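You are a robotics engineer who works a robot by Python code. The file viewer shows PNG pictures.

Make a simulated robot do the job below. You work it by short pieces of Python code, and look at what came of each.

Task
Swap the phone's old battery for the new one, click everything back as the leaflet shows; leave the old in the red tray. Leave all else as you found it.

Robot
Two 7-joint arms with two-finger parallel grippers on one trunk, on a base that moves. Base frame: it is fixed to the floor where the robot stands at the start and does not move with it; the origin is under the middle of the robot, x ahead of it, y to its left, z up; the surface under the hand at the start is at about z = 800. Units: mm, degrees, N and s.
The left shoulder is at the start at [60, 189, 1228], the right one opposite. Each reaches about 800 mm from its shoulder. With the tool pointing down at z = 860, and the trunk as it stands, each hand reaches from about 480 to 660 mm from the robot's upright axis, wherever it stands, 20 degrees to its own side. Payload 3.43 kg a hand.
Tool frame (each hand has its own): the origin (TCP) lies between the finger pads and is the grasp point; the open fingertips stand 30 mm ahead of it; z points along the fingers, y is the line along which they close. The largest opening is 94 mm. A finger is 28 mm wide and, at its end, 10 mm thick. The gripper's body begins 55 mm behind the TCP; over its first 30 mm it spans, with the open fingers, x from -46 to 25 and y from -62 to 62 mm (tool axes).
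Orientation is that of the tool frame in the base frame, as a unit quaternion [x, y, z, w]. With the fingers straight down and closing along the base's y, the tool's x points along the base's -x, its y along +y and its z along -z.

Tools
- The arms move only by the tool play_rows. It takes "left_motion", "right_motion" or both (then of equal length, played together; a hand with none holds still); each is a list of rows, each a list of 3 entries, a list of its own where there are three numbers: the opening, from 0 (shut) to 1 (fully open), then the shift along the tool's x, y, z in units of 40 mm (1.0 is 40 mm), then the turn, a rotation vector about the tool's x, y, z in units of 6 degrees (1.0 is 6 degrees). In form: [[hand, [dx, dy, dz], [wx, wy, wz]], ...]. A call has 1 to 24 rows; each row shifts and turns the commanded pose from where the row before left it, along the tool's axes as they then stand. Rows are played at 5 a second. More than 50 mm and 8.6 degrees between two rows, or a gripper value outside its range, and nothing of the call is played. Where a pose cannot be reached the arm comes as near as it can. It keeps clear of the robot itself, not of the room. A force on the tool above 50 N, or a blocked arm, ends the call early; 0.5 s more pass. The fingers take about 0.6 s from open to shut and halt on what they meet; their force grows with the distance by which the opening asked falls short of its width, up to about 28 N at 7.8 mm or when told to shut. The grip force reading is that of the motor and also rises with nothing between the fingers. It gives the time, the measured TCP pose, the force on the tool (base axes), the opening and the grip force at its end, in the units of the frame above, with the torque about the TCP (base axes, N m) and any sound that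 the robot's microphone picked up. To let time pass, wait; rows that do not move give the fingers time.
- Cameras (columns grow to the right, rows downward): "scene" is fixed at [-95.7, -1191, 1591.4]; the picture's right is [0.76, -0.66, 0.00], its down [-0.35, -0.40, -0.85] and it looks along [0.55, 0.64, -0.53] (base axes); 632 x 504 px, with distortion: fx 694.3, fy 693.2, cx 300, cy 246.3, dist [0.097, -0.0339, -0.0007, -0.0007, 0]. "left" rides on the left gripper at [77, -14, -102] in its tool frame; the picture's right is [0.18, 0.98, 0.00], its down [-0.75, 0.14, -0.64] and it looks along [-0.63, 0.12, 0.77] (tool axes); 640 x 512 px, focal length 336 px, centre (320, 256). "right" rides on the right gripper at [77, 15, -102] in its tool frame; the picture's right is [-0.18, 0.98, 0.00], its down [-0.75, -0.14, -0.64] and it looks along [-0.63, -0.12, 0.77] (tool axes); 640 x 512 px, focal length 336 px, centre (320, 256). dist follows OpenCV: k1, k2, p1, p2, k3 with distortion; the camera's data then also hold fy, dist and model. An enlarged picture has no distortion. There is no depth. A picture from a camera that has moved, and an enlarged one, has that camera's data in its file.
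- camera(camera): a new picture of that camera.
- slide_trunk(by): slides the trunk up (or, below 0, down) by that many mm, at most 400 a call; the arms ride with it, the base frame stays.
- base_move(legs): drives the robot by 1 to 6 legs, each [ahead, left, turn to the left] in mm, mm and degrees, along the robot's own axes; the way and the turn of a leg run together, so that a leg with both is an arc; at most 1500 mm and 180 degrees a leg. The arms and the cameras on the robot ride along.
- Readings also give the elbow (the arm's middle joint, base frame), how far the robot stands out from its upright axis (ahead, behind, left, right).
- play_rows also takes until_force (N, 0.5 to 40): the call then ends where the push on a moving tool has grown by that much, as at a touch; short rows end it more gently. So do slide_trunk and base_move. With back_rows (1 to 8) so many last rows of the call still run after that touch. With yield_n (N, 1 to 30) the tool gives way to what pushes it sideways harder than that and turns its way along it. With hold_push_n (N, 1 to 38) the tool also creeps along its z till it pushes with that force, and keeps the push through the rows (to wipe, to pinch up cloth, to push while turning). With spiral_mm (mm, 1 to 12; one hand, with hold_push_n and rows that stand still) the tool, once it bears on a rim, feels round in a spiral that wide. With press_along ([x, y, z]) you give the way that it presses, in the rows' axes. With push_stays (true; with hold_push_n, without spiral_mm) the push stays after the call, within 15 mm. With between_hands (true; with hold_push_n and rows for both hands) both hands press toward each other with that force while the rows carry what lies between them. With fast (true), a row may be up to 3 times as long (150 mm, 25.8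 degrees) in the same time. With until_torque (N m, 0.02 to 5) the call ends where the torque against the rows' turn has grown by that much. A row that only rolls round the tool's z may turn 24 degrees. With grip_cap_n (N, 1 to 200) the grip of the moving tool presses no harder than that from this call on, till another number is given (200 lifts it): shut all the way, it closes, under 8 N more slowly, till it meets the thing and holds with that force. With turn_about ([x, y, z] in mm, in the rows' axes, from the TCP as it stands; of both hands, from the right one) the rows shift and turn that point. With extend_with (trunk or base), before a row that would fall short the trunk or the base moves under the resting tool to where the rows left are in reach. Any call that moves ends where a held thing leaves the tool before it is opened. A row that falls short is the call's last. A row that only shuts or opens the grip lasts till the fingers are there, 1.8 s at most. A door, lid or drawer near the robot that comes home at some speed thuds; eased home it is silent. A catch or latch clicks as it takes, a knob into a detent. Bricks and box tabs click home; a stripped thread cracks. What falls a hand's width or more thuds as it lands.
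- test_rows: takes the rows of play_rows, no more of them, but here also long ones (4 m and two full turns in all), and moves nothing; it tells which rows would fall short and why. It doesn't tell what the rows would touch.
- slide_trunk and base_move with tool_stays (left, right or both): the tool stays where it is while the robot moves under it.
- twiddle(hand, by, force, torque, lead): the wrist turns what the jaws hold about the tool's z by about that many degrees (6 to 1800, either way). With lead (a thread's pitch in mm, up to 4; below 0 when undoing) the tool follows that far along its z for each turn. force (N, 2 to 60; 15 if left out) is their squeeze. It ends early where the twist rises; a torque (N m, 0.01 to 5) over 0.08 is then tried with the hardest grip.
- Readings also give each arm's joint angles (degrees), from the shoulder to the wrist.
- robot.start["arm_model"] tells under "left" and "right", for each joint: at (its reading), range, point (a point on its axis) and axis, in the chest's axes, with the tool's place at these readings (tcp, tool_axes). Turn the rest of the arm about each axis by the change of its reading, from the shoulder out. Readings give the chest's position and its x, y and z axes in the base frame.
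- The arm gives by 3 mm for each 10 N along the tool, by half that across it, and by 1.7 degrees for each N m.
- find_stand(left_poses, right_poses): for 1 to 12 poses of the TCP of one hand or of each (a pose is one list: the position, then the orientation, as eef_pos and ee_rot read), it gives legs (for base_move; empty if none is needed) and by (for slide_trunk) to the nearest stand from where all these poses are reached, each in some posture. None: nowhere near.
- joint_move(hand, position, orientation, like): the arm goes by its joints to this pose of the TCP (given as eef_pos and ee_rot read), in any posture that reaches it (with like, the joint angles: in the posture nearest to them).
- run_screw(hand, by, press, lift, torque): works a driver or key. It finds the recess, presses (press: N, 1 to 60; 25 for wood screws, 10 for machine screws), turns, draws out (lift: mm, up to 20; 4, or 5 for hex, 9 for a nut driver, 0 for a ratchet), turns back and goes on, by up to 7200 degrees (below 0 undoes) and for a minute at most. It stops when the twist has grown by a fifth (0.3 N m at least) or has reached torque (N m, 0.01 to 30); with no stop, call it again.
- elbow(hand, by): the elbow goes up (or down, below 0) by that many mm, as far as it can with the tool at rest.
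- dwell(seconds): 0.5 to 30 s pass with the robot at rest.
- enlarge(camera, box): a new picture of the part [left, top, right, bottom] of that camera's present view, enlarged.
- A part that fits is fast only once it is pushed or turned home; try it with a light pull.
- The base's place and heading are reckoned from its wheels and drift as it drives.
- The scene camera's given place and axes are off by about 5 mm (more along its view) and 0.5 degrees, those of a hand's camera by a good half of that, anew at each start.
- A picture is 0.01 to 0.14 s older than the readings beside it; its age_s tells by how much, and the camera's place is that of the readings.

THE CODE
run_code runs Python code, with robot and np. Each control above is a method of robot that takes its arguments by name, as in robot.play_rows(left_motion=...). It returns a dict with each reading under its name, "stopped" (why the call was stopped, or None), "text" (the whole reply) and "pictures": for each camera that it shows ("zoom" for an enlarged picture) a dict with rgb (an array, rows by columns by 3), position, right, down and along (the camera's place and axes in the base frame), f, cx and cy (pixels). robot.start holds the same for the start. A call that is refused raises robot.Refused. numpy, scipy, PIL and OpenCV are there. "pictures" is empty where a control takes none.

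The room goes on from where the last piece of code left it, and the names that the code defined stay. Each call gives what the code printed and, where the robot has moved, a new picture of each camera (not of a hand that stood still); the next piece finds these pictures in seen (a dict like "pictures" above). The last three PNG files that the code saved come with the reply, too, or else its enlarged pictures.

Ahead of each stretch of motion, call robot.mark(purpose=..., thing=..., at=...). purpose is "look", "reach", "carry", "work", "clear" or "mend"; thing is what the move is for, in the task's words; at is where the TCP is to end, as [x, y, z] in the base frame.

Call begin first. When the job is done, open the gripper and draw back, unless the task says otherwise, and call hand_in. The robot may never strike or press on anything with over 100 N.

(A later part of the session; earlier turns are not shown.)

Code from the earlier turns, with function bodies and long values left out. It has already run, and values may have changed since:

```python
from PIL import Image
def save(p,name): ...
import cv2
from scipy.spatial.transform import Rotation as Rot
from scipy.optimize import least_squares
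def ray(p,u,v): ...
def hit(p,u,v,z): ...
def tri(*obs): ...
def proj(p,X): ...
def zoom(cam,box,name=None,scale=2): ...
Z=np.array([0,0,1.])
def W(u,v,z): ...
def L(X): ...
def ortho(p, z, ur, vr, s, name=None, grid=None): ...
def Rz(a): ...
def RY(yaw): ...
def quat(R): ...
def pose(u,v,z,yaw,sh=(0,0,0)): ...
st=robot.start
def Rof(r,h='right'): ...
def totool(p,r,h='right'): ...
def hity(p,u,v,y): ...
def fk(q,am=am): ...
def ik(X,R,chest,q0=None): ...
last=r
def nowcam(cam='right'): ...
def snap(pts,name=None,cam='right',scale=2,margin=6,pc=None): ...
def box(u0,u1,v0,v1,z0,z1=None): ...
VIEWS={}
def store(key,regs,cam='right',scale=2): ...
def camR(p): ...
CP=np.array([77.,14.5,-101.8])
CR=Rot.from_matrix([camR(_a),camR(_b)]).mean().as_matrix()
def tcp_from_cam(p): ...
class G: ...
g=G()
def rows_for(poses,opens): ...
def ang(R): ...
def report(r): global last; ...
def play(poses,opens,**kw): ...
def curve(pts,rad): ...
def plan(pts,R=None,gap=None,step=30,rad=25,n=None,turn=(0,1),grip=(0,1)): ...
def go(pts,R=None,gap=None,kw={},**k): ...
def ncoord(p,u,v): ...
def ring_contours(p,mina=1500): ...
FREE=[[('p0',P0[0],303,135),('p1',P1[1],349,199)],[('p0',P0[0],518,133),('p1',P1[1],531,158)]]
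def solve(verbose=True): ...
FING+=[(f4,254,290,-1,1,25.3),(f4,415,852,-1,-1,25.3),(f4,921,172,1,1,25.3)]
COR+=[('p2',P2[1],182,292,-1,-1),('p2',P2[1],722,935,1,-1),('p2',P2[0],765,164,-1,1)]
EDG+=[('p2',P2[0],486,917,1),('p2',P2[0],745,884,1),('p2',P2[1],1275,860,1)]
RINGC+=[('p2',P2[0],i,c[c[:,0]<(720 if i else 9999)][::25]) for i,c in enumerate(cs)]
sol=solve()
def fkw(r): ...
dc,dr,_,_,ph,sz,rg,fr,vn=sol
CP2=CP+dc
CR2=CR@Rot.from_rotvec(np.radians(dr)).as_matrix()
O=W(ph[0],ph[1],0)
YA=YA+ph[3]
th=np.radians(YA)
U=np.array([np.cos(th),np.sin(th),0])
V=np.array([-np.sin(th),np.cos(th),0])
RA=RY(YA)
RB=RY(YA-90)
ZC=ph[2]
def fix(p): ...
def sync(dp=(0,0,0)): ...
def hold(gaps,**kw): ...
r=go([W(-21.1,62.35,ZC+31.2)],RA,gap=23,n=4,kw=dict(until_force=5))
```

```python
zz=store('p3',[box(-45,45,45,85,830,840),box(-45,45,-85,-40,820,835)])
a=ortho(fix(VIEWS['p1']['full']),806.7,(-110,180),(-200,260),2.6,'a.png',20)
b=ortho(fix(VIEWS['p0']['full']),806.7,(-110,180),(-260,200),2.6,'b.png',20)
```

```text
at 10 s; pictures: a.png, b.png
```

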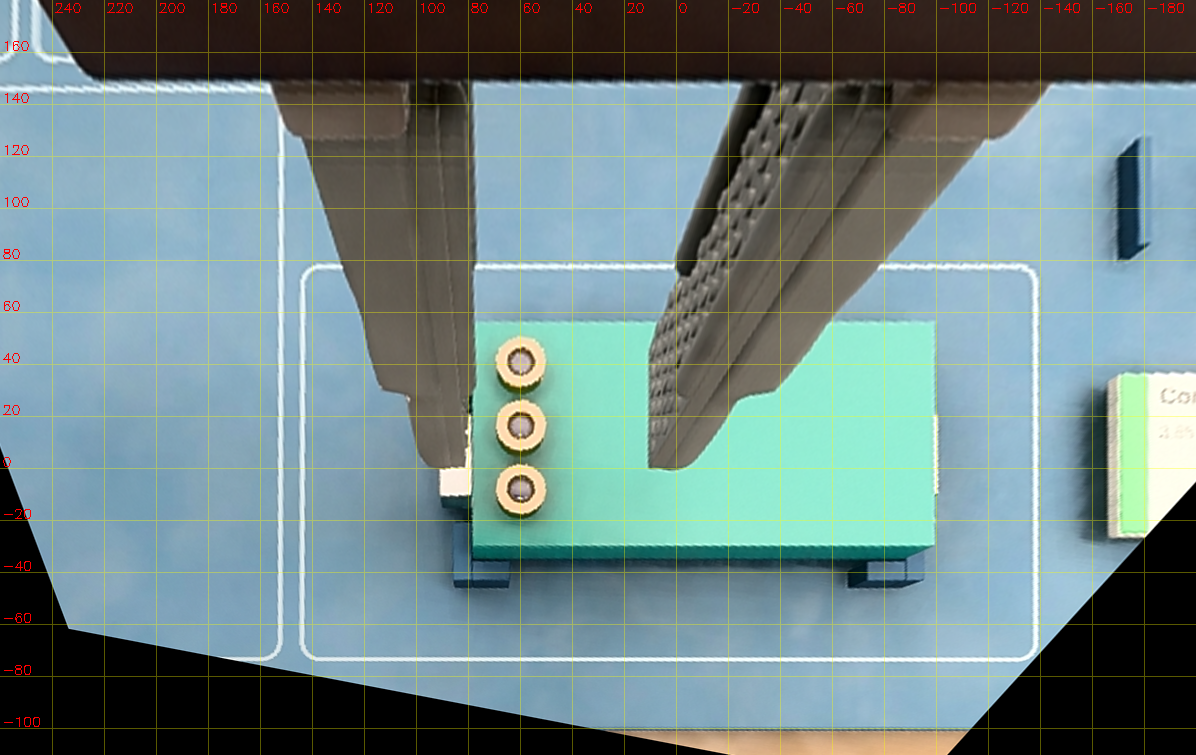

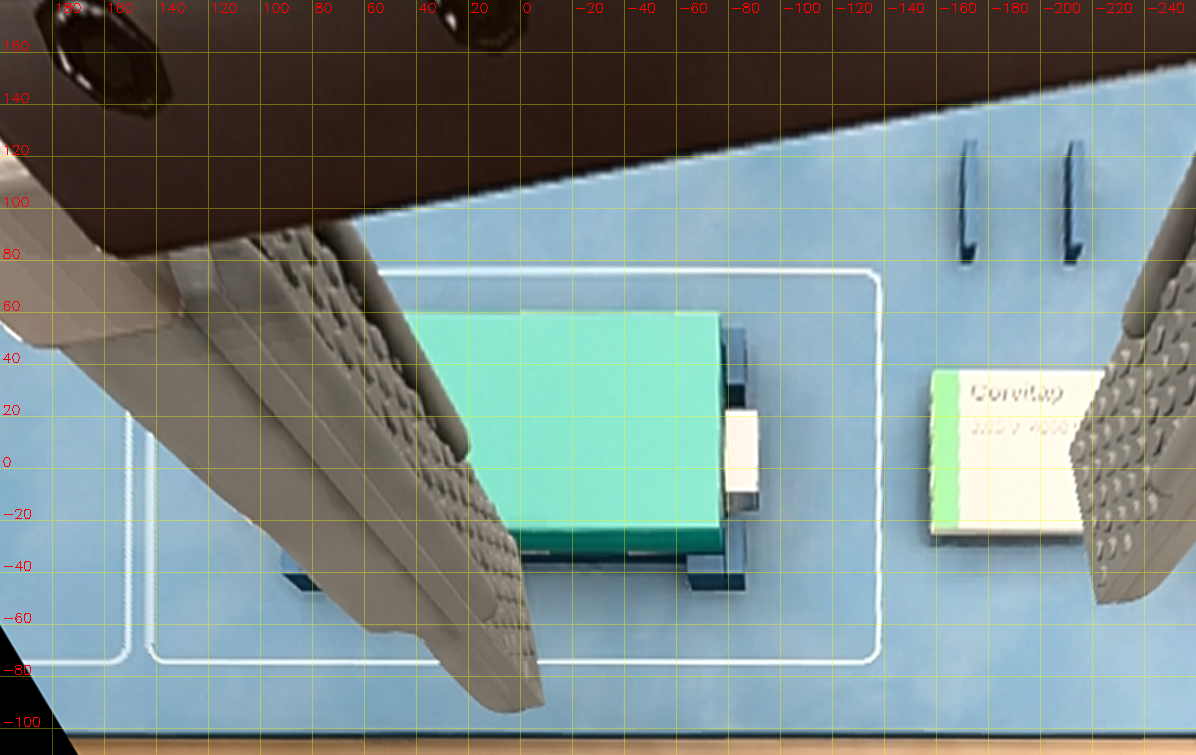

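```python
from scipy.ndimage import map_coordinates
def half(p):
    if p.get('half'): return p
    q=dict(p);q['cx']-=.5;q['cy']-=.5;q['half']=True;return q
LN=dict(A=[0,-74.,[(-128,133),(162,365)]],B=[0,77.,[(-128,133)]],C=[1,-138.3,[(-64,67)]],D=[1,143.3,[(-64,67)]],E=[1,151.7,[(-64,136)]],Gg=[0,146.,[(162,365)]])
MAT=dict(z=806.7,yaw=0.)
def matpt(ax,c,s,z=None,yaw=None):
    z=MAT['z'] if z is None else z;yaw=MAT['yaw'] if yaw is None else yaw
    q=np.c_[c+0*s,s] if ax==0 else np.c_[s,c+0*s];q=q@Rz(yaw)[:2,:2].T
    return O+q[:,:1]*U+q[:,1:]*V+z*Z
def detect(p,win=5):
    im=p['rgb'].astype(float);H,Wd=im.shape[:2];out=[];ts=np.arange(-win-4,win+4.01,.25)
    for nm,(ax,c,segs) in LN.items():
        for a,b in segs:
            s=np.arange(a,b,2.5);X=matpt(ax,c,s);ok=(X-p['position'])@p['along']>30
            q=proj(p,X);t=proj(p,matpt(ax,c,s+.5))-q;t/=np.linalg.norm(t,axis=1)[:,None];n=np.c_[-t[:,1],t[:,0]]
            for qi,ni,ti,o in zip(q,n,t,ok):
                if not(o and 12<qi[0]<Wd-12 and 12<qi[1]<H-12): continue
                pr=np.mean([[map_coordinates(im[...,ch],(qi+k*ti+ts[:,None]*ni).T[::-1],order=1) for ch in (0,2)] for k in(-1,0,1)],axis=0)
                Rr,Bb=pr;i=16+np.argmax(Rr[16:-16]);l,rr_=i-14,i+14
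                if Bb[l]-Rr[l]<25 or Bb[rr_]-Rr[rr_]<25 or abs(Rr[l]-Rr[rr_])>18 or Bb[i]<Rr[i]-12: continue
                bg=np.linspace(Rr[l],Rr[rr_],29);w=Rr[l:rr_+1]-bg
                if w.max()<45: continue
                w=np.clip(w-.25*w.max(),0,None);m=(w*ts[l:rr_+1]).sum()/w.sum()
                out.append((nm,*ncoord(p,*(qi+m*ni))))
    return out
def lineres(c,R,obs,vals,z,yaw):
    res=[]
    for nm in vals:
        pts=np.array([[x,y,1] for k,x,y in obs if k==nm])
        if len(pts)==0: continue
        X=matpt(LN[nm][0],vals[nm],np.array([-100.,100.]),z,yaw);n=R.T@np.cross(X[0]-c,X[1]-c);res+=list(pts@n/np.hypot(n[0],n[1]))
    return np.array(res)*336
for k in VIEWS:
    VIEWS[k]['obs']=detect(half(fix(VIEWS[k]['full']))); print(k,{n:sum(o[0]==n for o in VIEWS[k]['obs']) for n in LN})
P3=VIEWS['p3']['z']; cs=ring_contours(P3[0]); print(len(cs))
Image.fromarray(P3[0]['rgb']).save('a.png');Image.fromarray(P3[1]['rgb']).save('b.png')
```

```text
p0 {'A': 97, 'B': 73, 'C': 53, 'D': 31, 'E': 34, 'Gg': 16}
p1 {'A': 104, 'B': 51, 'C': 52, 'D': 53, 'E': 78, 'Gg': 31}
p2 {'A': 82, 'B': 56, 'C': 28, 'D': 50, 'E': 62, 'Gg': 19}
p3 {'A': 78, 'B': 45, 'C': 25, 'D': 51, 'E': 51, 'Gg': 15}
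3
at 10 s; pictures: a.png, b.png
```

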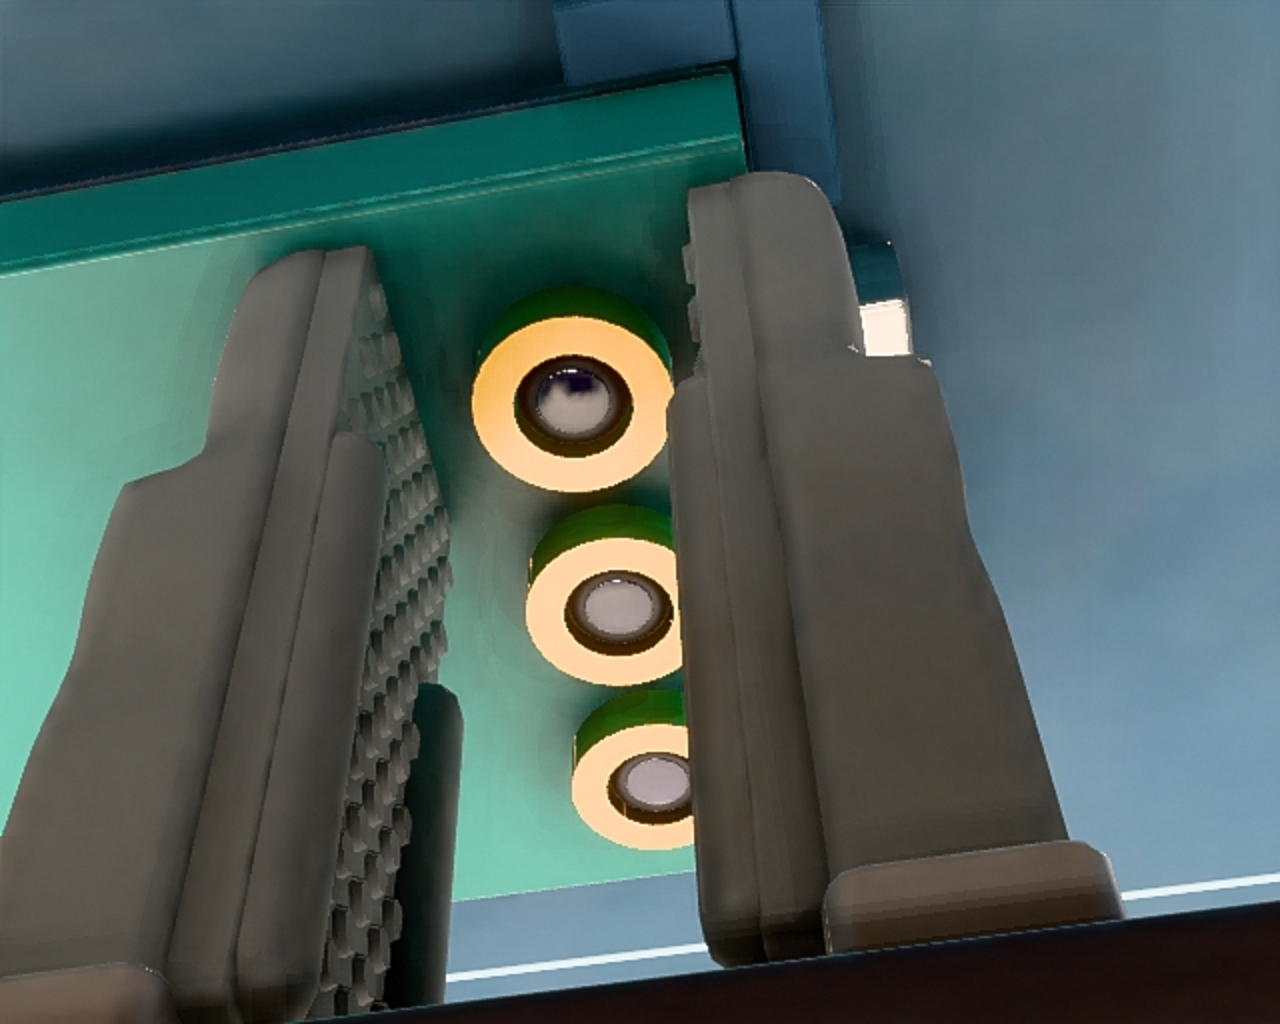

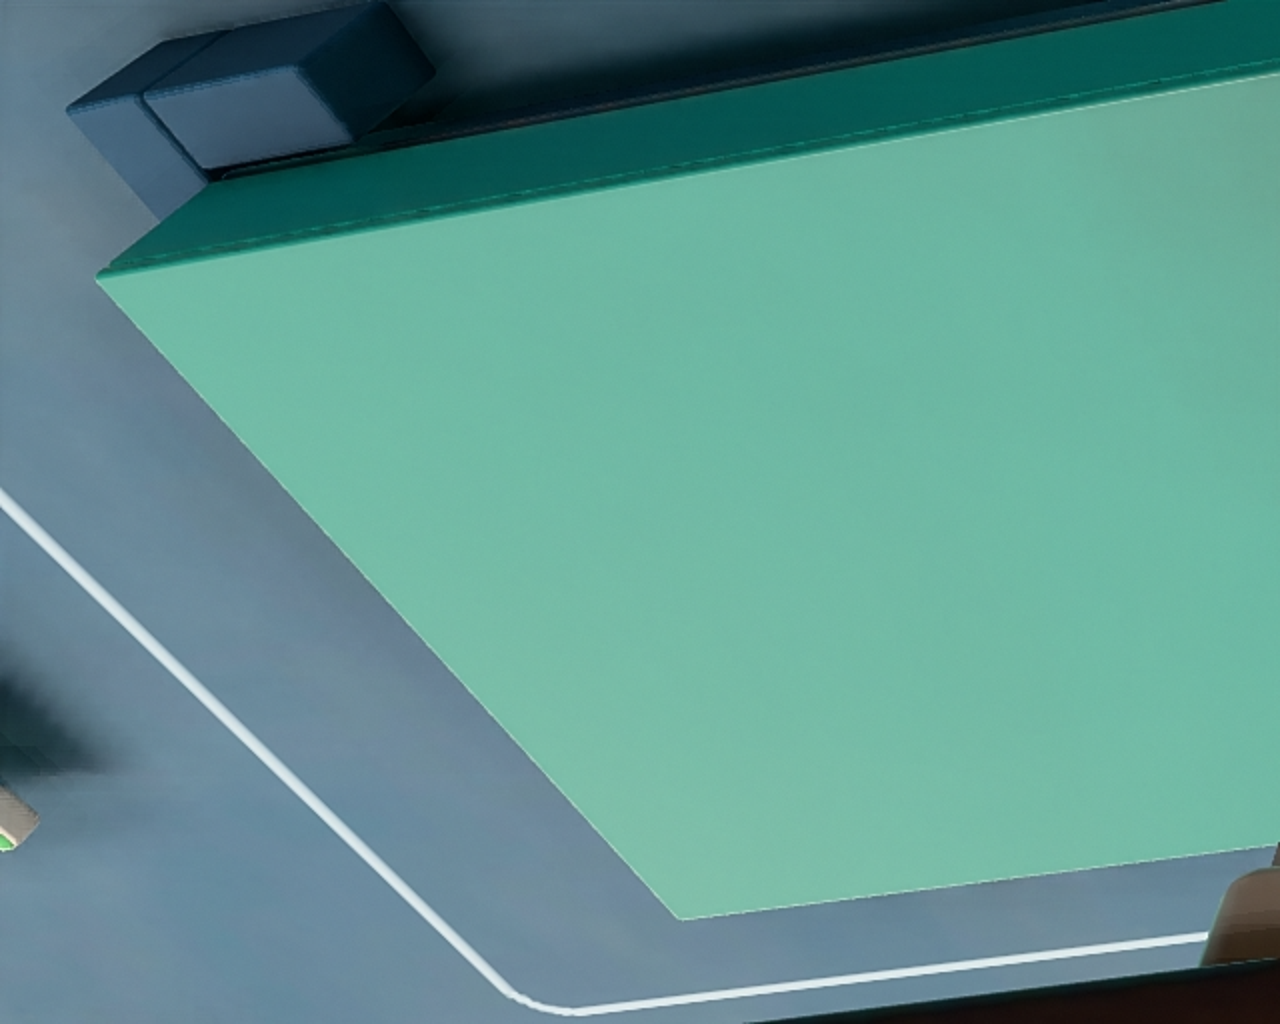

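```python
COR+=[('p3',P3[1],95,278,-1,-1),('p3',P3[1],679,920,1,-1),('p3',P3[0],742,143,-1,1)]
FREE[0].append(('p3',P3[1],66,110));FREE[1].append(('p3',P3[1],300,67))
EDG+=[('p3',P3[0],460,902,1),('p3',P3[0],690,873,1),('p3',P3[1],1275,845,1)]
RINGC+=[('p3',P3[0],i,c[c[:,0]<660][::25]) for i,c in enumerate(cs)]
def solve2(sp=.8,sr=.12):
    keys=list(VIEWS); base={k:tcp_from_cam(VIEWS[k]['full']) for k in keys};names=list(LN)
    sizes=dict(dc=3,dr=3,w=1,e=1,ph=4,sz=2,rg=4,mat=2,ln=len(names),fr=3*len(FREE),vn=6*len(keys))
    def unpack(x):
        d={};i=0
        for k,n in sizes.items(): d[k]=x[i:i+n];i+=n
        return d
    def f(x):
        d=unpack(x);cp=CP+d['dc'];cr=CR@Rot.from_rotvec(np.radians(d['dr'])).as_matrix();res=[];ph,sz,rg=d['ph'],d['sz'],d['rg'];vn=d['vn'].reshape(-1,6)
        for p,u,v,sy,sx,gap in FING:
            X=cr.T@(np.array([sx*d['w'][0],sy*(gap/2+d['e'][0]),30])-cp);res+=list((X[:2]/X[2]-ncoord(p,u,v))/.0012)
        cam={}
        for k,n in zip(keys,vn):
            t,R=base[k];t=t+n[:3];R=Rot.from_rotvec(np.radians(n[3:])).as_matrix()@R;cam[k]=(t+R@cp,R@cr)
            res+=list(lineres(*cam[k],VIEWS[k]['obs'],dict(zip(names,d['ln'])),*d['mat'])/.3)
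        Rp=Rz(YA+ph[3]);op=W(ph[0],ph[1],ph[2])
        def pr(k,X): c,R=cam[k];Y=R.T@(X-c);return Y[:2]/Y[2]
        def onpl(k,p,u,v,h):
            c,R=cam[k];dd=R@np.r_[ncoord(p,u,v),1];return Rp.T@(c+dd*(op[2]+h-c[2])/dd[2]-op)
        for k,p,u,v,su,sv in COR: res+=list((pr(k,op+Rp@np.array([su*sz[0]/2,sv*sz[1]/2,0]))-ncoord(p,u,v))/.0006)
        for X,ob in zip(d['fr'].reshape(-1,3),FREE):
            for k,p,u,v in ob: res+=list((pr(k,X)-ncoord(p,u,v))/.001)
        for k,p,u,v,su in EDG: res.append((onpl(k,p,u,v,0)[0]-su*sz[0]/2)/.15)
        for k,p,i,c in RINGC:
            for u,v in c: q=onpl(k,p,u,v,rg[2]);res.append((np.hypot(q[0]-(i-1)*rg[0],q[1]-rg[1])-rg[3])/.2)
        res+=list(d['dc']/3)+list(d['dr']/.3)+[d['e'][0]/.5]+list((vn/np.array([sp]*3+[sr]*3)).ravel())
        return np.array(res)
    fr0=[tri(*[(fix(p),u,v) for k,p,u,v in ob])[0] for ob in FREE]
    x0=np.r_[-2.3,1.2,2.5,0,0,0,13.7,.6,0,0,ZC,0,76,157,21.1,62.3,5,8,MAT['z'],MAT['yaw'],[LN[n][1] for n in names],np.ravel(fr0),np.zeros(6*len(keys))]
    s=least_squares(f,x0,loss='soft_l1',x_scale='jac');sd=unpack(np.sqrt(np.diag(np.linalg.inv(s.jac.T@s.jac))));d=unpack(s.x)
    for k in d:
        if k=='vn':
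            for kk,n in zip(keys,d[k].reshape(-1,6)): print(kk,n,'true',L(base[kk][0]+n[:3]),'cam',L(base[kk][0]),'read',L(VIEWS[kk]['r']['right_eef_pos']))
        else: print(k,d[k],'+-',sd[k] if k!='fr' else '')
    print('cost',s.cost,len(s.fun)); return d
d=solve2()
```

```text
dc [-2.54  1.19  2.46] +- [0.36 0.27 0.51]
dr [ 0.02  0.05 -0.07] +- [0.09 0.11 0.1 ]
w [13.7] +- [0.12]
e [0.61] +- [0.13]
ph [ -1.05  -0.14 833.35   0.02] +- [1.63 1.37 2.32 0.15]
sz [ 75.11 154.62] +- [1.16 2.39]
rg [20.83 61.45  5.02  7.87] +- [0.32 0.95 0.13 0.12]
mat [807.19   0.02] +- [2.7  0.14]
ln [ -73.24   77.03 -136.65  143.09  151.43  145.59] +- [0.73 2.78 3.28 1.43 1.54 3.82]
fr [ 432.4  -428.17  818.5   435.78 -407.37  819.07] +- 
p0 [ 2.2   2.38  2.21 -0.4   0.44 -0.14] true [-134.88 -104.38 1002.63] cam [-136.64 -107.1  1000.41] read [-135.67 -106.84 1000.6 ]
p1 [-0.35 -0.83 -1.27  0.05 -0.21  0.06] true [-28.29  56.36 925.01] cam [-28.09  57.24 926.27] read [-28.45  57.72 926.1 ]
p2 [-0.11 -1.63 -0.06  0.01 -0.06  0.03] true [-20.68  60.54 877.49] cam [-20.86  62.17 877.54] read [-19.83  59.54 877.3 ]
p3 [-0.36  0.72 -0.02  0.04  0.03  0.01] true [-22.3   60.41 863.62] cam [-21.82  59.76 863.64] read [-21.56  61.87 864.1 ]
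cost 491.77949917842545 1488
at 10 s; pictures: none, as the robot has not moved
```

```python
def camof(k,d):
    i=list(VIEWS).index(k);n=d['vn'].reshape(-1,6)[i];t,R=tcp_from_cam(VIEWS[k]['full']);t=t+n[:3];R=Rot.from_rotvec(np.radians(n[3:])).as_matrix()@R
    return t+R@(CP+d['dc']),R@CR@Rot.from_rotvec(np.radians(d['dr'])).as_matrix()
for k in VIEWS:
    c,R=camof(k,d)
    for nm,val in zip(LN,d['ln']):
        e=lineres(c,R,VIEWS[k]['obs'],{nm:val},*d['mat']); print(k,nm,[round(float(np.median(x)),2) for x in np.array_split(e,6)],round(e.std(),2))
# full vs zoom registration
pf=nowcam();pz=zoom('right',[380,0,540,128],None,1)
big=cv2.resize(pf['rgb'][0:128,380:540],(640,512),interpolation=cv2.INTER_CUBIC)[...,0].astype(np.float32)
print(pz['cx'],pz['cy'],pz['f'],cv2.phaseCorrelate(big,cv2.GaussianBlur(pz['rgb'][...,0].astype(np.float32),(0,0),2)))
wm=np.eye(2,3,dtype=np.float32);print(cv2.findTransformECC(big,cv2.GaussianBlur(pz['rgb'][...,0].astype(np.float32),(0,0),2),wm,cv2.MOTION_TRANSLATION))
```

```text
p0 A [0.07, 0.1, 0.17, -0.12, -0.08, -0.17] 0.14
p0 B [0.09, 0.11, 0.05, -0.12, -0.28, -0.51] 0.23
p0 C [-0.19, -0.09, -0.05, 0.06, 0.1, 0.11] 0.14
p0 D [-0.34, -0.2, -0.04, 0.07, 0.19, 0.29] 0.23
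p0 E [-0.29, -0.15, 0.03, 0.16, 0.33, 0.43] 0.26
p0 Gg [3.37, 3.36, 3.36, 3.35, 3.34, 3.33] 0.01
p1 A [-0.02, -0.0, -0.01, 0.02, -0.01, 0.03] 0.03
p1 B [-0.04, 0.03, 0.03, 0.04, 0.08, 0.09] 0.06
p1 C [-0.06, -0.03, -0.01, 0.02, 0.0, 0.04] 0.05
p1 D [-0.0, 0.0, 0.01, -0.02, -0.01, -0.03] 0.06
p1 E [0.02, -0.01, -0.02, -0.01, -0.02, -0.05] 0.07
p1 Gg [-0.09, -0.05, -0.05, -0.04, -0.03, -0.01] 0.08
p2 A [0.01, 0.01, -0.01, -0.01, -0.01, -0.01] 0.03
p2 B [-0.06, -0.05, -0.02, 0.01, 0.07, 0.13] 0.08
p2 C [0.04, -0.09, 0.06, -0.06, 0.08, 0.04] 0.07
p2 D [0.02, 0.03, -0.01, -0.0, 0.0, -0.04] 0.07
p2 E [-0.07, 0.01, 0.02, 0.01, 0.02, -0.02] 0.06
p2 Gg [-0.11, -0.07, 0.0, -0.02, -0.02, 0.0] 0.08
p3 A [0.03, 0.02, 0.0, -0.0, -0.02, -0.02] 0.04
p3 B [-0.08, -0.04, -0.03, -0.02, 0.04, 0.17] 0.08
p3 C [0.09, -0.03, 0.08, 0.12, -0.07, 0.0] 0.07
p3 D [0.11, 0.04, -0.0, -0.01, -0.01, -0.02] 0.07
p3 E [-0.11, -0.03, 0.03, 0.02, 0.01, 0.01] 0.06
p3 Gg [-0.06, -0.06, 0.03, -0.03, 0.04, 0.01] 0.09
-240.0 1024.0 1344.7 ((-0.007788948294432885, 0.049191506616864444), 0.5725591581314802)
(0.992800769881003, array([[ 1.  ,  0.  ,  0.01],
       [ 0.  ,  1.  , -0.02]], dtype=float32))
at 10 s; pictures: 081_zoom.png
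```

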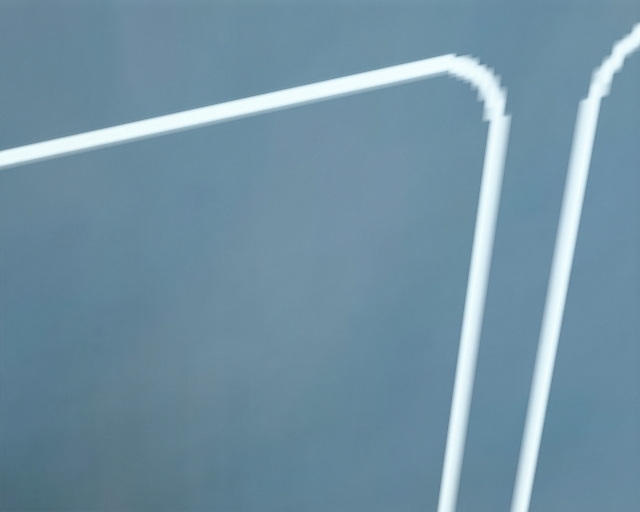

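```python
VIEWS['p0']['obs']=[o for o in VIEWS['p0']['obs'] if o[0]!='Gg']
d=solve2(.7,.1)
```

```text
dc [-2.36  1.19  2.53] +- [0.34 0.23 0.5 ]
dr [-0.06  0.06 -0.03] +- [0.07 0.09 0.09]
w [13.71] +- [0.13]
e [0.62] +- [0.13]
ph [ -0.7   -0.02 832.96  -0.02] +- [0.65 0.52 1.01 0.13]
sz [ 75.56 155.6 ] +- [0.33 0.66]
rg [20.94 61.84  5.08  7.91] +- [0.09 0.27 0.1  0.04]
mat [807.33  -0.04] +- [1.09 0.12]
ln [ -73.36   77.2  -136.65  143.7   152.06  145.47] +- [0.52 0.89 0.8  0.77 0.8  1.16]
fr [ 432.37 -428.6   817.96  435.83 -407.82  818.37] +- 
p0 [ 0.8   0.11 -0.02  0.08 -0.03  0.02] true [-135.87 -106.86 1000.39] cam [-136.64 -107.1  1000.41] read [-135.67 -106.84 1000.6 ]
p1 [-0.23 -0.17 -0.75  0.   -0.09  0.02] true [-28.29  57.03 925.52] cam [-28.09  57.24 926.27] read [-28.45  57.72 926.1 ]
p2 [-0.03 -0.98  0.3  -0.04  0.03 -0.02] true [-20.72  61.2  877.84] cam [-20.86  62.17 877.54] read [-19.83  59.54 877.3 ]
p3 [-0.3   1.38  0.28 -0.02  0.1  -0.05] true [-22.35  61.07 863.92] cam [-21.82  59.76 863.64] read [-21.56  61.87 864.1 ]
cost 268.61331042307967 1472
at 10 s; pictures: none, as the robot has not moved
```

```python
def adopt(d):
    global CP2,CR2,O,YA,U,V,RA,RB,ZC
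    CP2=CP+d['dc']; CR2=CR@Rot.from_rotvec(np.radians(d['dr'])).as_matrix()
    ph=d['ph']; O=W(ph[0],ph[1],0); YA=YA+ph[3]; t=np.radians(YA); U=np.array([np.cos(t),np.sin(t),0]); V=np.array([-np.sin(t),np.cos(t),0]); RA=RY(YA);RB=RY(YA-90); ZC=ph[2]
    MAT['z']=d['mat'][0];MAT['yaw']=d['mat'][1]-ph[3]
    for n,val in zip(LN,d['ln']): LN[n][1]=val-ph[LN[n][0]]
adopt(d); print(LN,MAT,ZC,YA)
def locate(p=None,verbose=False):
    p=p or nowcam(); t0,R0_=tcp_from_cam(p); x=np.zeros(6)
    def posef(x): return t0+x[:3],Rot.from_rotvec(np.radians(x[3:])).as_matrix()@R0_
    for win in (5,2):
        t,R=posef(x);q=half(dict(p));M=R@CR2;q.update(position=t+R@CP2,right=M[:,0],down=M[:,1],along=M[:,2],fixed=True)
        obs=detect(q,win);vals={n:LN[n][1] for n in LN}
        def f(x):
            t,R=posef(x);return np.r_[lineres(t+R@CP2,R@CR2,obs,vals,MAT['z'],MAT['yaw'])/.15,x[:3]/.8,x[3:]/.12]
        s=least_squares(f,x,loss='cauchy');x=s.x
    sd=np.sqrt(np.diag(np.linalg.inv(s.jac.T@s.jac)))
    if verbose: print({n:sum(o[0]==n for o in obs) for n in LN},'corr',x,'sd',sd,'rms',np.median(np.abs(s.fun))*.15)
    g.sd=sd; g.obs=obs
    return posef(x)
def fix(p,pose=None):
    if p.get('fixed'): return p
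    t,R=pose or (g.cp,g.cR);q=dict(p);M=R@CR2;q.update(position=t+R@CP2,right=M[:,0],down=M[:,1],along=M[:,2],fixed=True);return q
def report(r):
    global last
    last=r; p=nowcam(); g.pic=p; c0,_=tcp_from_cam(p); g.cp,g.cR=locate(p)
    F=np.array(r.get('right_mean force',r['right_contact_force']));T=np.array(r['right_ft_torque']); g.F=np.array([F@U,F@V,F[2]])
    ex={k:v for k,v in r.items() if k not in st and k not in('pictures','left_mean force','right_mean force') and 'allow a turn' not in k}
    print('t',r['t'],'cmd',L(g.p),'TRUE',L(g.cp),'sd',g.sd[:3].max().round(2),'ang',ang(g.cR)-[YA,0,0],'(cam',L(c0),')','Fmean' if 'right_mean force' in r else 'F',g.F,'T',np.array([T@U,T@V,T[2]]),'gap',r['right_finger_gap'],'gf',r['right_gripper_force'],'stop',r['stopped'],ex if ex else '')
    g.log.append((g.p.copy(),g.R.copy(),g.cp,g.cR,F))
for k in VIEWS: t,R=locate(VIEWS[k]['full'],True);print(k,L(t),ang(R)-[YA,0,0])
r=robot.dwell(seconds=0.5); report(r)
```

```text
{'A': [0, np.float64(-72.66680983042835), [(-128, 133), (162, 365)]], 'B': [0, np.float64(77.9008482424069), [(-128, 133)]], 'C': [1, np.float64(-136.6340915730929), [(-64, 67)]], 'D': [1, np.float64(143.72346846754428), [(-64, 67)]], 'E': [1, np.float64(152.07860982066597), [(-64, 136)]], 'Gg': [0, np.float64(146.16256384335887), [(162, 365)]]} {'z': np.float64(807.3314155628372), 'yaw': np.float64(-0.02443787160523299)} 832.9578384721316 -9.993886649130502
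{'A': 97, 'B': 73, 'C': 53, 'D': 32, 'E': 35, 'Gg': 15} corr [0.9  0.26 0.19 0.05 0.02 0.02] sd [0.06 0.15 0.11 0.02 0.02 0.02] rms 0.05378708965081367
p0 [-135.06 -106.72 1000.6 ] [10.18  0.21  0.16]
{'A': 104, 'B': 51, 'C': 52, 'D': 53, 'E': 78, 'Gg': 31} corr [-0.24 -0.2  -0.74  0.01 -0.09  0.02] sd [0.03 0.05 0.04 0.02 0.02 0.01] rms 0.0325677980467939
p1 [-27.62  57.01 925.53] [-0.29 -0.15  0.02]
{'A': 83, 'B': 58, 'C': 28, 'D': 52, 'E': 66, 'Gg': 19} corr [-0.03 -0.97  0.3  -0.05  0.03 -0.02] sd [0.02 0.04 0.05 0.02 0.02 0.01] rms 0.03544492044208724
p2 [-20.05  61.22 877.84] [ 0.22 -0.2   0.07]
{'A': 79, 'B': 48, 'C': 25, 'D': 51, 'E': 49, 'Gg': 14} corr [-0.29  1.41  0.25 -0.03  0.09 -0.05] sd [0.01 0.04 0.05 0.02 0.02 0.01] rms 0.03638680123537669
p3 [-21.68  61.11 863.89] [-0.13  0.15 -0.25]
t 10.0 cmd [-20.43  62.36 862.9 ] TRUE [-21.76  60.9  863.82] sd 0.05 ang [-0.12  0.   -0.06] (cam [-21.1   59.79 863.64] ) Fmean [-0.05  0.87  2.36] T [ 0.06 -0.07  0.01] gap 23.2 gf 0.1 stop None
at 10 s; pictures: scene
```

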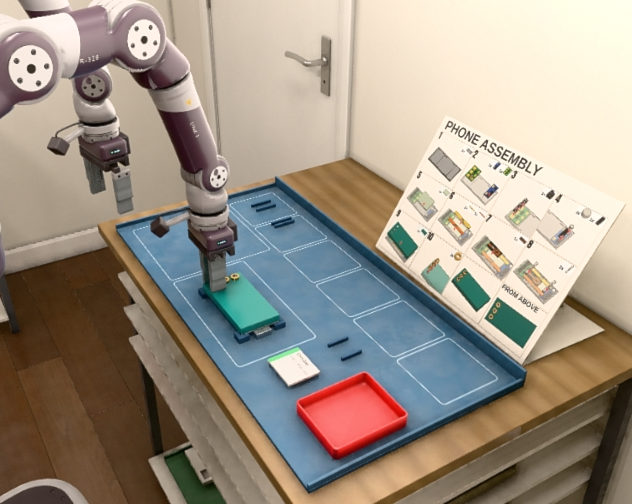

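```python
TIP=31.0
def D(u,v,z): return u*U+v*V+z*Z
def sync(F=None):
    F=np.zeros(3) if F is None else np.array(F)
    g.p=g.cp-D(.15*F[0],.15*F[1],.3*F[2]); 
g.R=RA.copy(); sync([0,0.8,2.4])
tgt=W(-20.94,61.84,ZC+TIP+.5)
r=play([(tgt,RA)]*6,[21/94,17/94,0,0,0,0]); print(r['text'][-300:])
z=snap(box(-45,10,45,85,830,840),'a.png')
```

```text
t 11.5 cmd [-20.94  61.84 864.46] TRUE [-21.2   61.98 864.88] sd 0.05 ang [-0.08  0.15 -0.06] (cam [-21.64  62.77 865.91] ) Fmean [-0.13 -1.56  0.26] T [-0.02 -0.    0.06] gap 14.6 gf 28.2 stop None 
llow a turn about the tool's z of: [150.0, -180.0]
trunk travel left (down, up): [-800.0, 190.0]
robot x, y, heading: [9.0, -134.6, 0.2]
stands out: [521.0, 230.0, 273.0, 260.0]
chest position: [11.7, -133.1, 1228.1]
chest axes: [[1.0, 0.0033, -0.0019], [-0.0033, 1.0, 0.0006], [0.002, -0.0006, 1.0]]
at 12 s; pictures: scene, right, a.png
```

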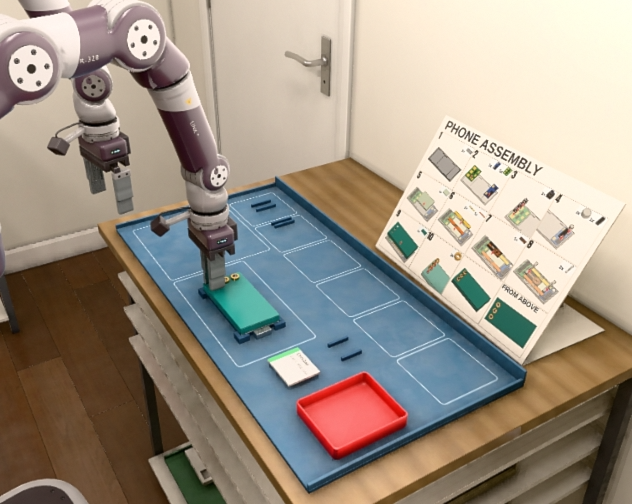

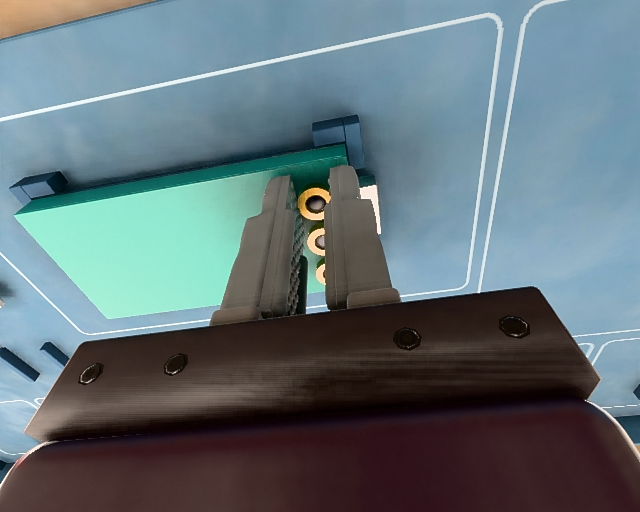

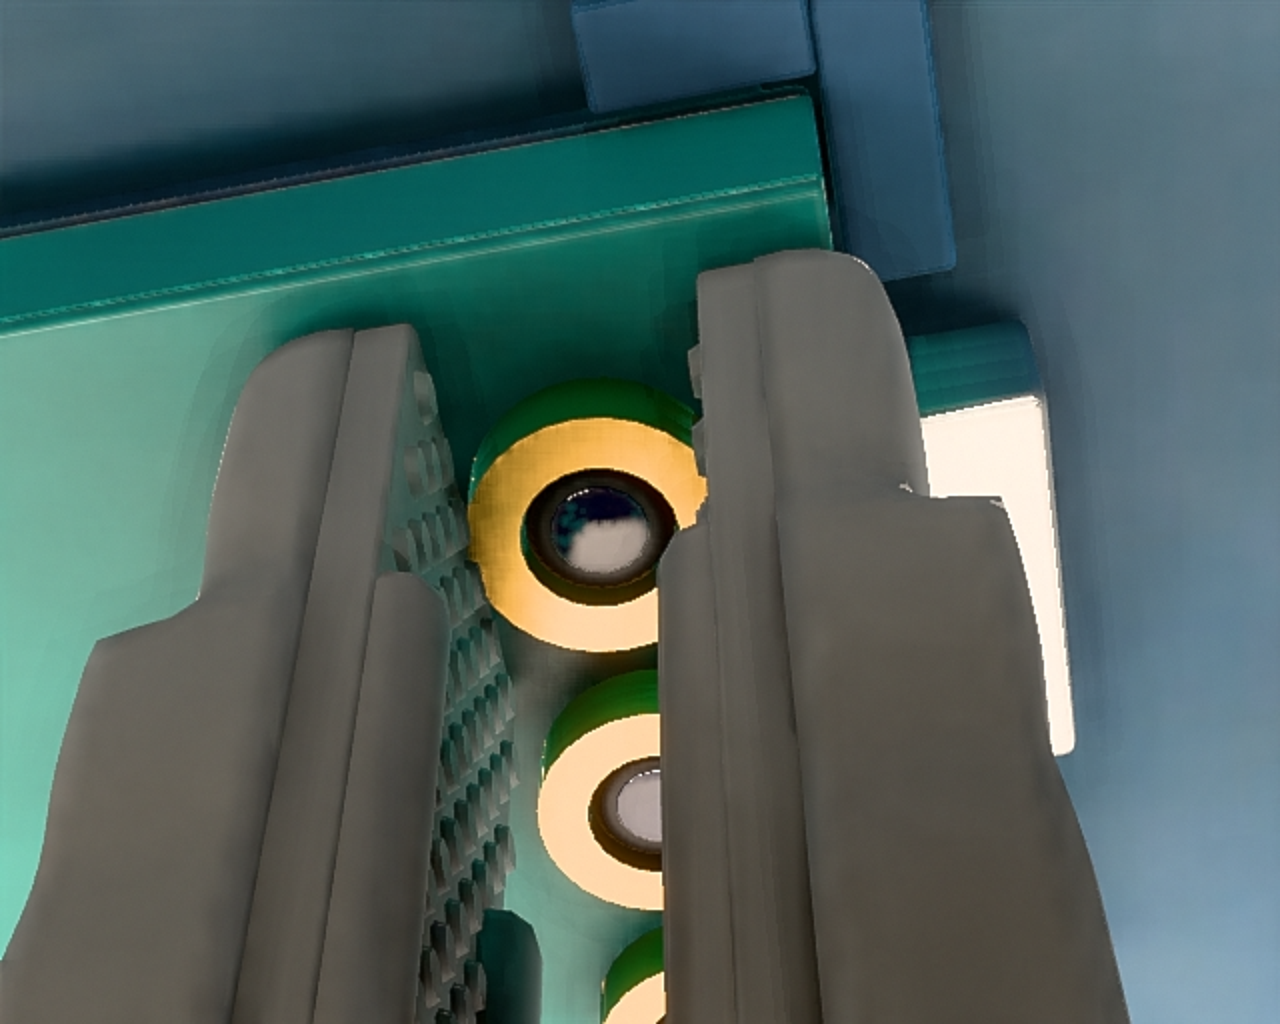

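```python
HOME={}; HOME['ring1']=dict(p=g.cp.copy(),R=g.cR.copy(),F=g.F.copy(),pic=z)
def tbox(name=None,b=(262,160,368,245),scale=2): return zoom('right',b,name,scale)
HOME['ring1']['hand']=tbox()
robot.mark(purpose='work',thing='camera ring 1',at=list(W(-21,61.8,877)))
def line(deltas,gap=None,**kw):
    ps=[(g.p+np.array(x),g.R) for x in deltas]; return play(ps,[g.open if gap is None else gap/94]*len(ps),**kw)
r=line([D(0,-.15,h) for h in (1,2,3,4,5,6,7.5,9.5,12)],until_force=20); print(r['text'][-200:])
z=tbox('a.png')
```

```text
t 13.7 cmd [-20.94  61.69 876.46] TRUE [-20.82  61.78 877.08] sd 0.05 ang [-0.11  0.08 -0.  ] (cam [-21.46  62.   877.02] ) F [ 0.36 -0.34 -0.9 ] T [-0.02 -0.   -0.01] gap 14.6 gf 28.2 stop None {'heard': 'pop'}
eading: [9.0, -134.5, 0.2]
stands out: [521.0, 230.0, 273.0, 260.0]
chest position: [11.8, -132.7, 1228.1]
chest axes: [[1.0, 0.0034, -0.002], [-0.0034, 1.0, 0.0003], [0.002, -0.0003, 1.0]]
heard: pop
at 14 s; pictures: scene, right, a.png
```

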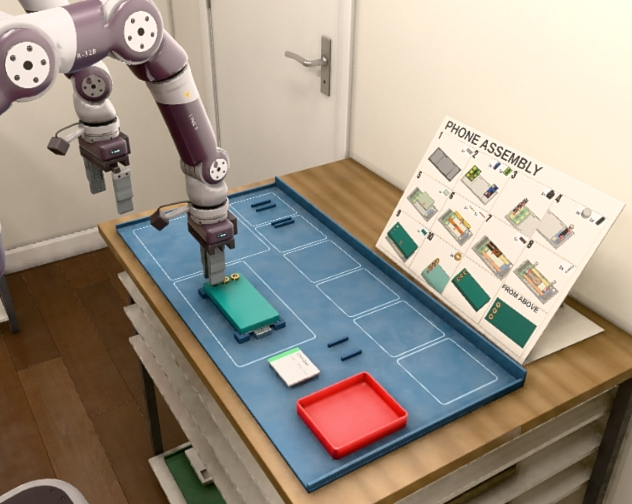

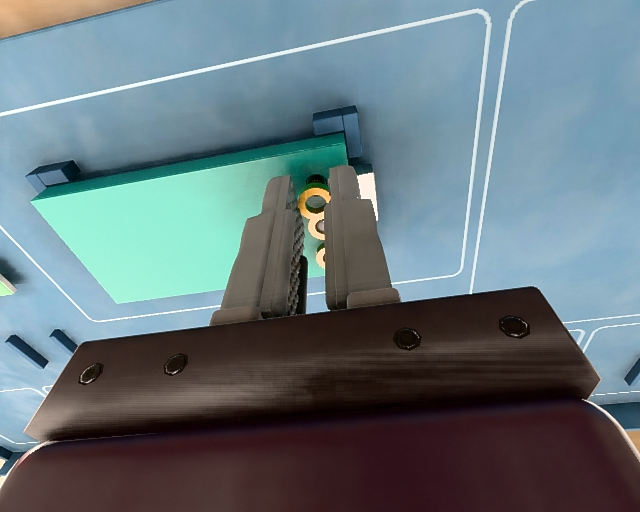

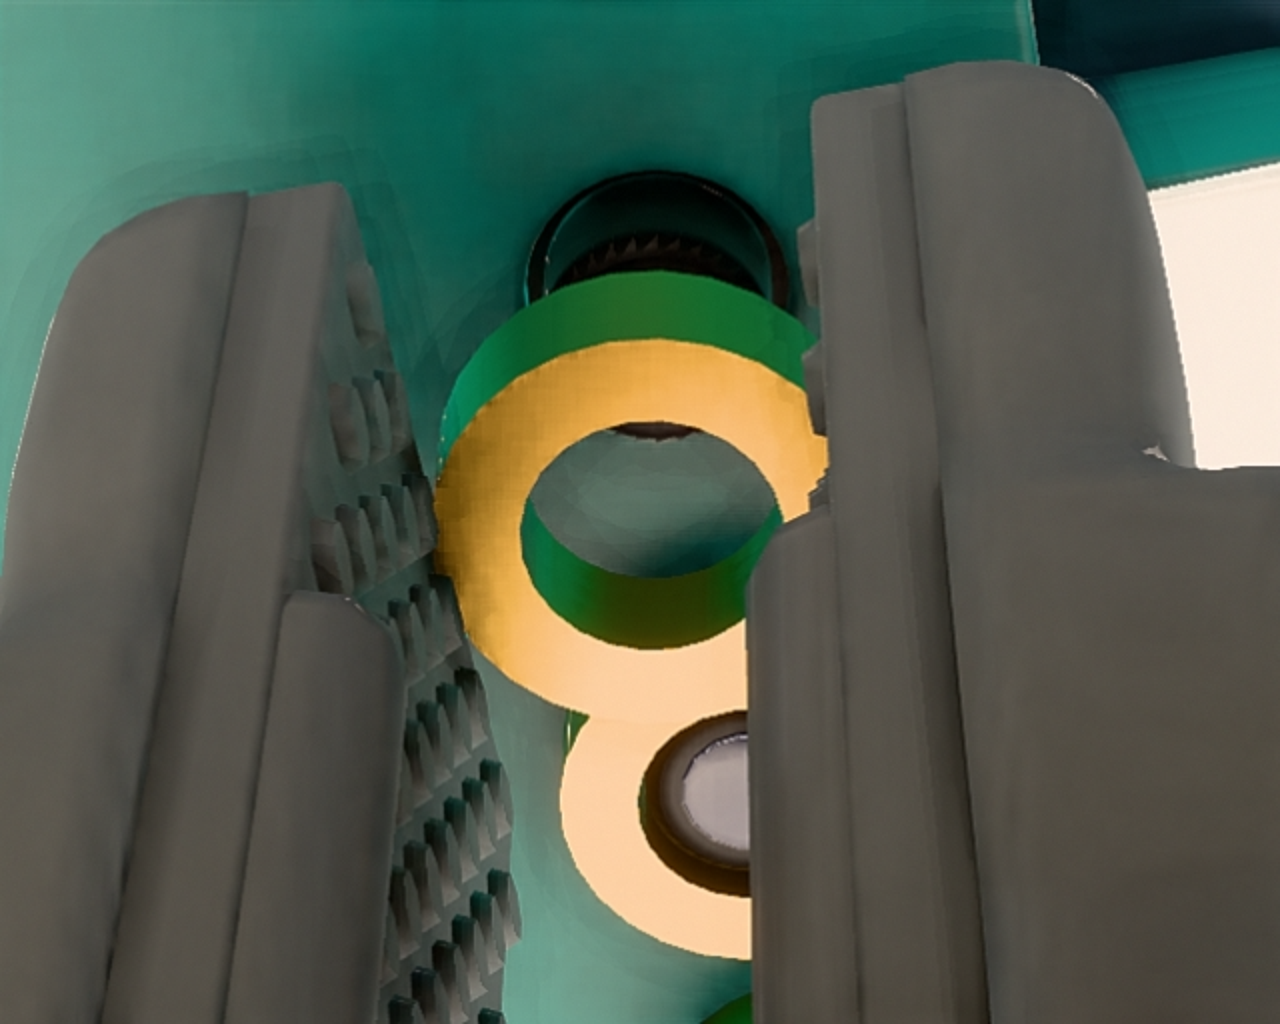

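```python
ZM=MAT['z']
def go(pts,R=None,gap=None,kw={},still=0,**k):
    ps,os_=plan(pts,R,gap,**k)
    return play(ps+[ps[-1]]*still,os_+[os_[-1]]*still,**kw)
HOME['ring1']['free']=z
sync()
PARK={'ring1':(-26,120),'ring2':(0,120),'ring3':(26,120)}
zd=HOME['ring1']['p'][2]-(ZC-ZM)
robot.mark(purpose='carry',thing='camera ring 1',at=list(W(-26,120,zd)))
r=go([W(-21,62,882),W(-26,120,882),W(-26,120,zd-.4)],step=20,rad=22,still=2)
z=tbox('a.png')
```

```text
t 15.9 cmd [-26.   120.   838.85] TRUE [-25.86 121.65 838.3 ] sd 0.59 ang [-0.11 -0.11 -0.1 ] (cam [-27.09 120.17 838.75] ) Fmean [-0.39 -0.22  0.21] T [-0.01  0.02  0.02] gap 14.6 gf 28.0 stop None
at 16 s; pictures: scene, right, a.png
```

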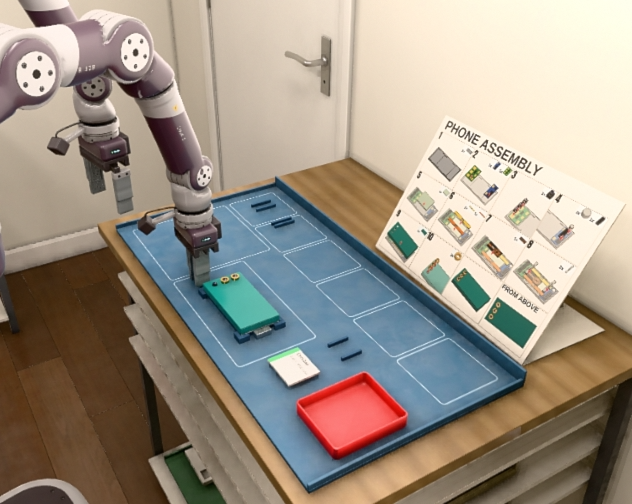

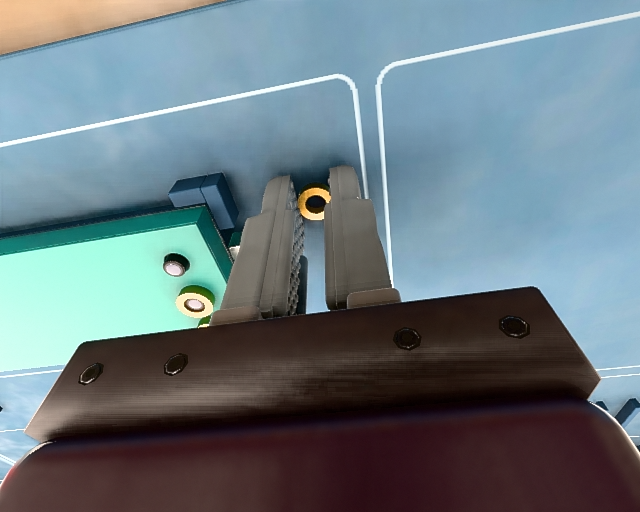

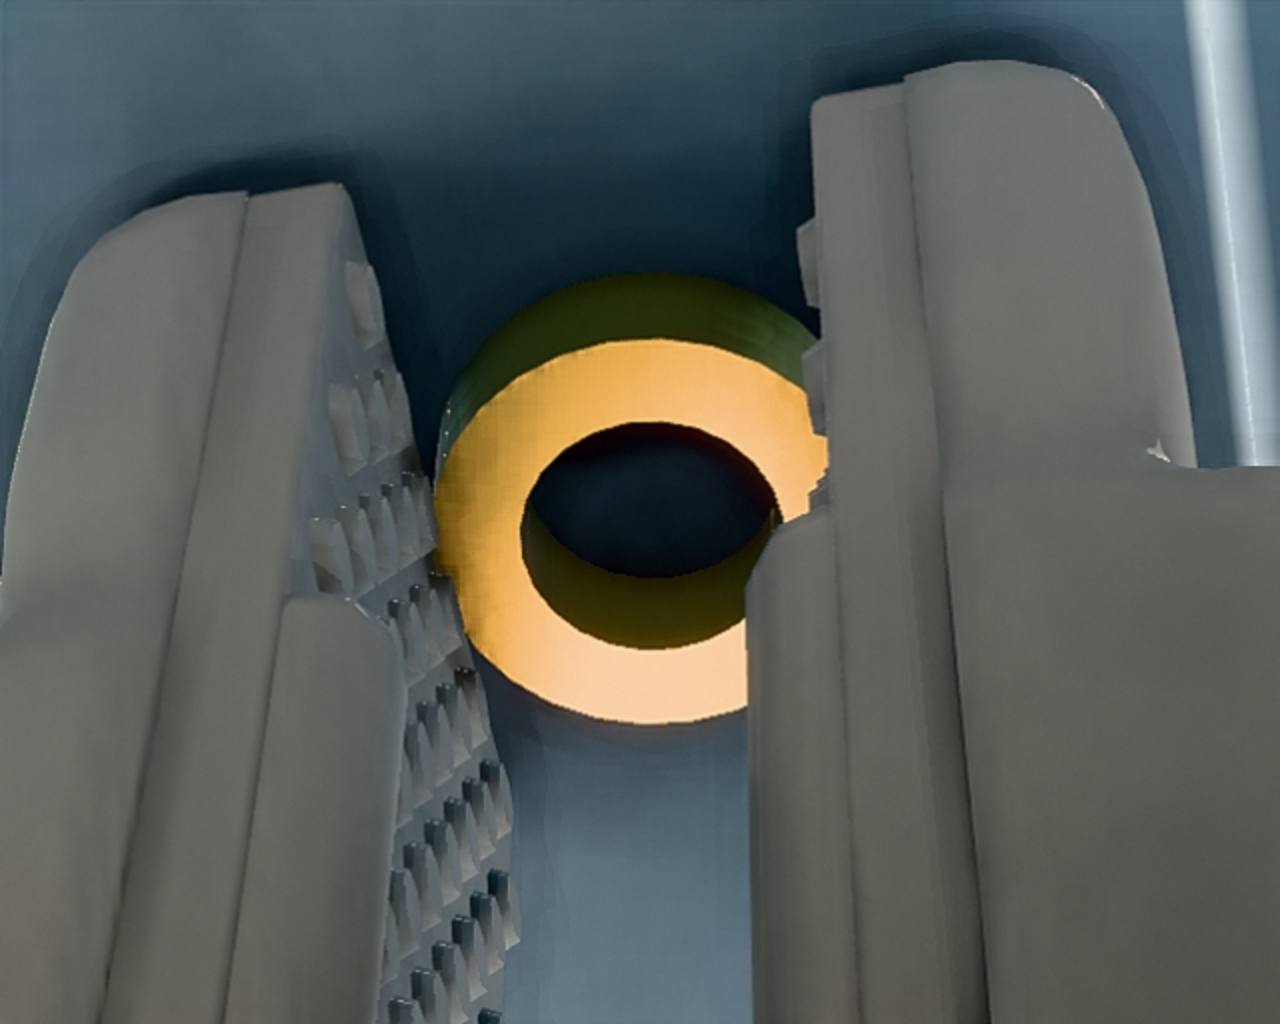

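```python
locate(g.pic,True)
def afterstop(r):
    if r['stopped']: sync(g.F)
r=line([D(0,0,-h) for h in (.4,.8,1.2,1.6,1.6,1.6)],until_force=3); print(r['text'][-150:])
z=tbox('a.png')
```

```text
{'A': 49, 'B': 15, 'C': 0, 'D': 5, 'E': 23, 'Gg': 8} corr [ 1.46  1.24 -0.46 -0.09 -0.23  0.1 ] sd [0.07 0.07 0.59 0.07 0.19 0.01] rms 0.04293680351181749
t 17.0 cmd [-26.   120.   837.25] TRUE [-26.42 121.01 837.78] sd 0.53 ang [-0.12 -0.2  -0.14] (cam [-27.34 119.7  838.74] ) F [ 0.53 -0.72  0.1 ] T [ 0.01 -0.03 -0.01] gap 14.6 gf 28.4 stop stopped in row 3 (right hand): the force on the tool changed by as much as was asked; the commanded pose now lies on the row's line, as far along as the tool got {'stopped in row 3 (right hand)': "the force on the tool changed by as much as was asked; the commanded pose now lies on the row's line, as far along as the tool got"}
row 3 (right hand): the force on the tool changed by as much as was asked; the commanded pose now lies on the row's line, as far along as the tool got
at 17 s; pictures: scene, a.png
```

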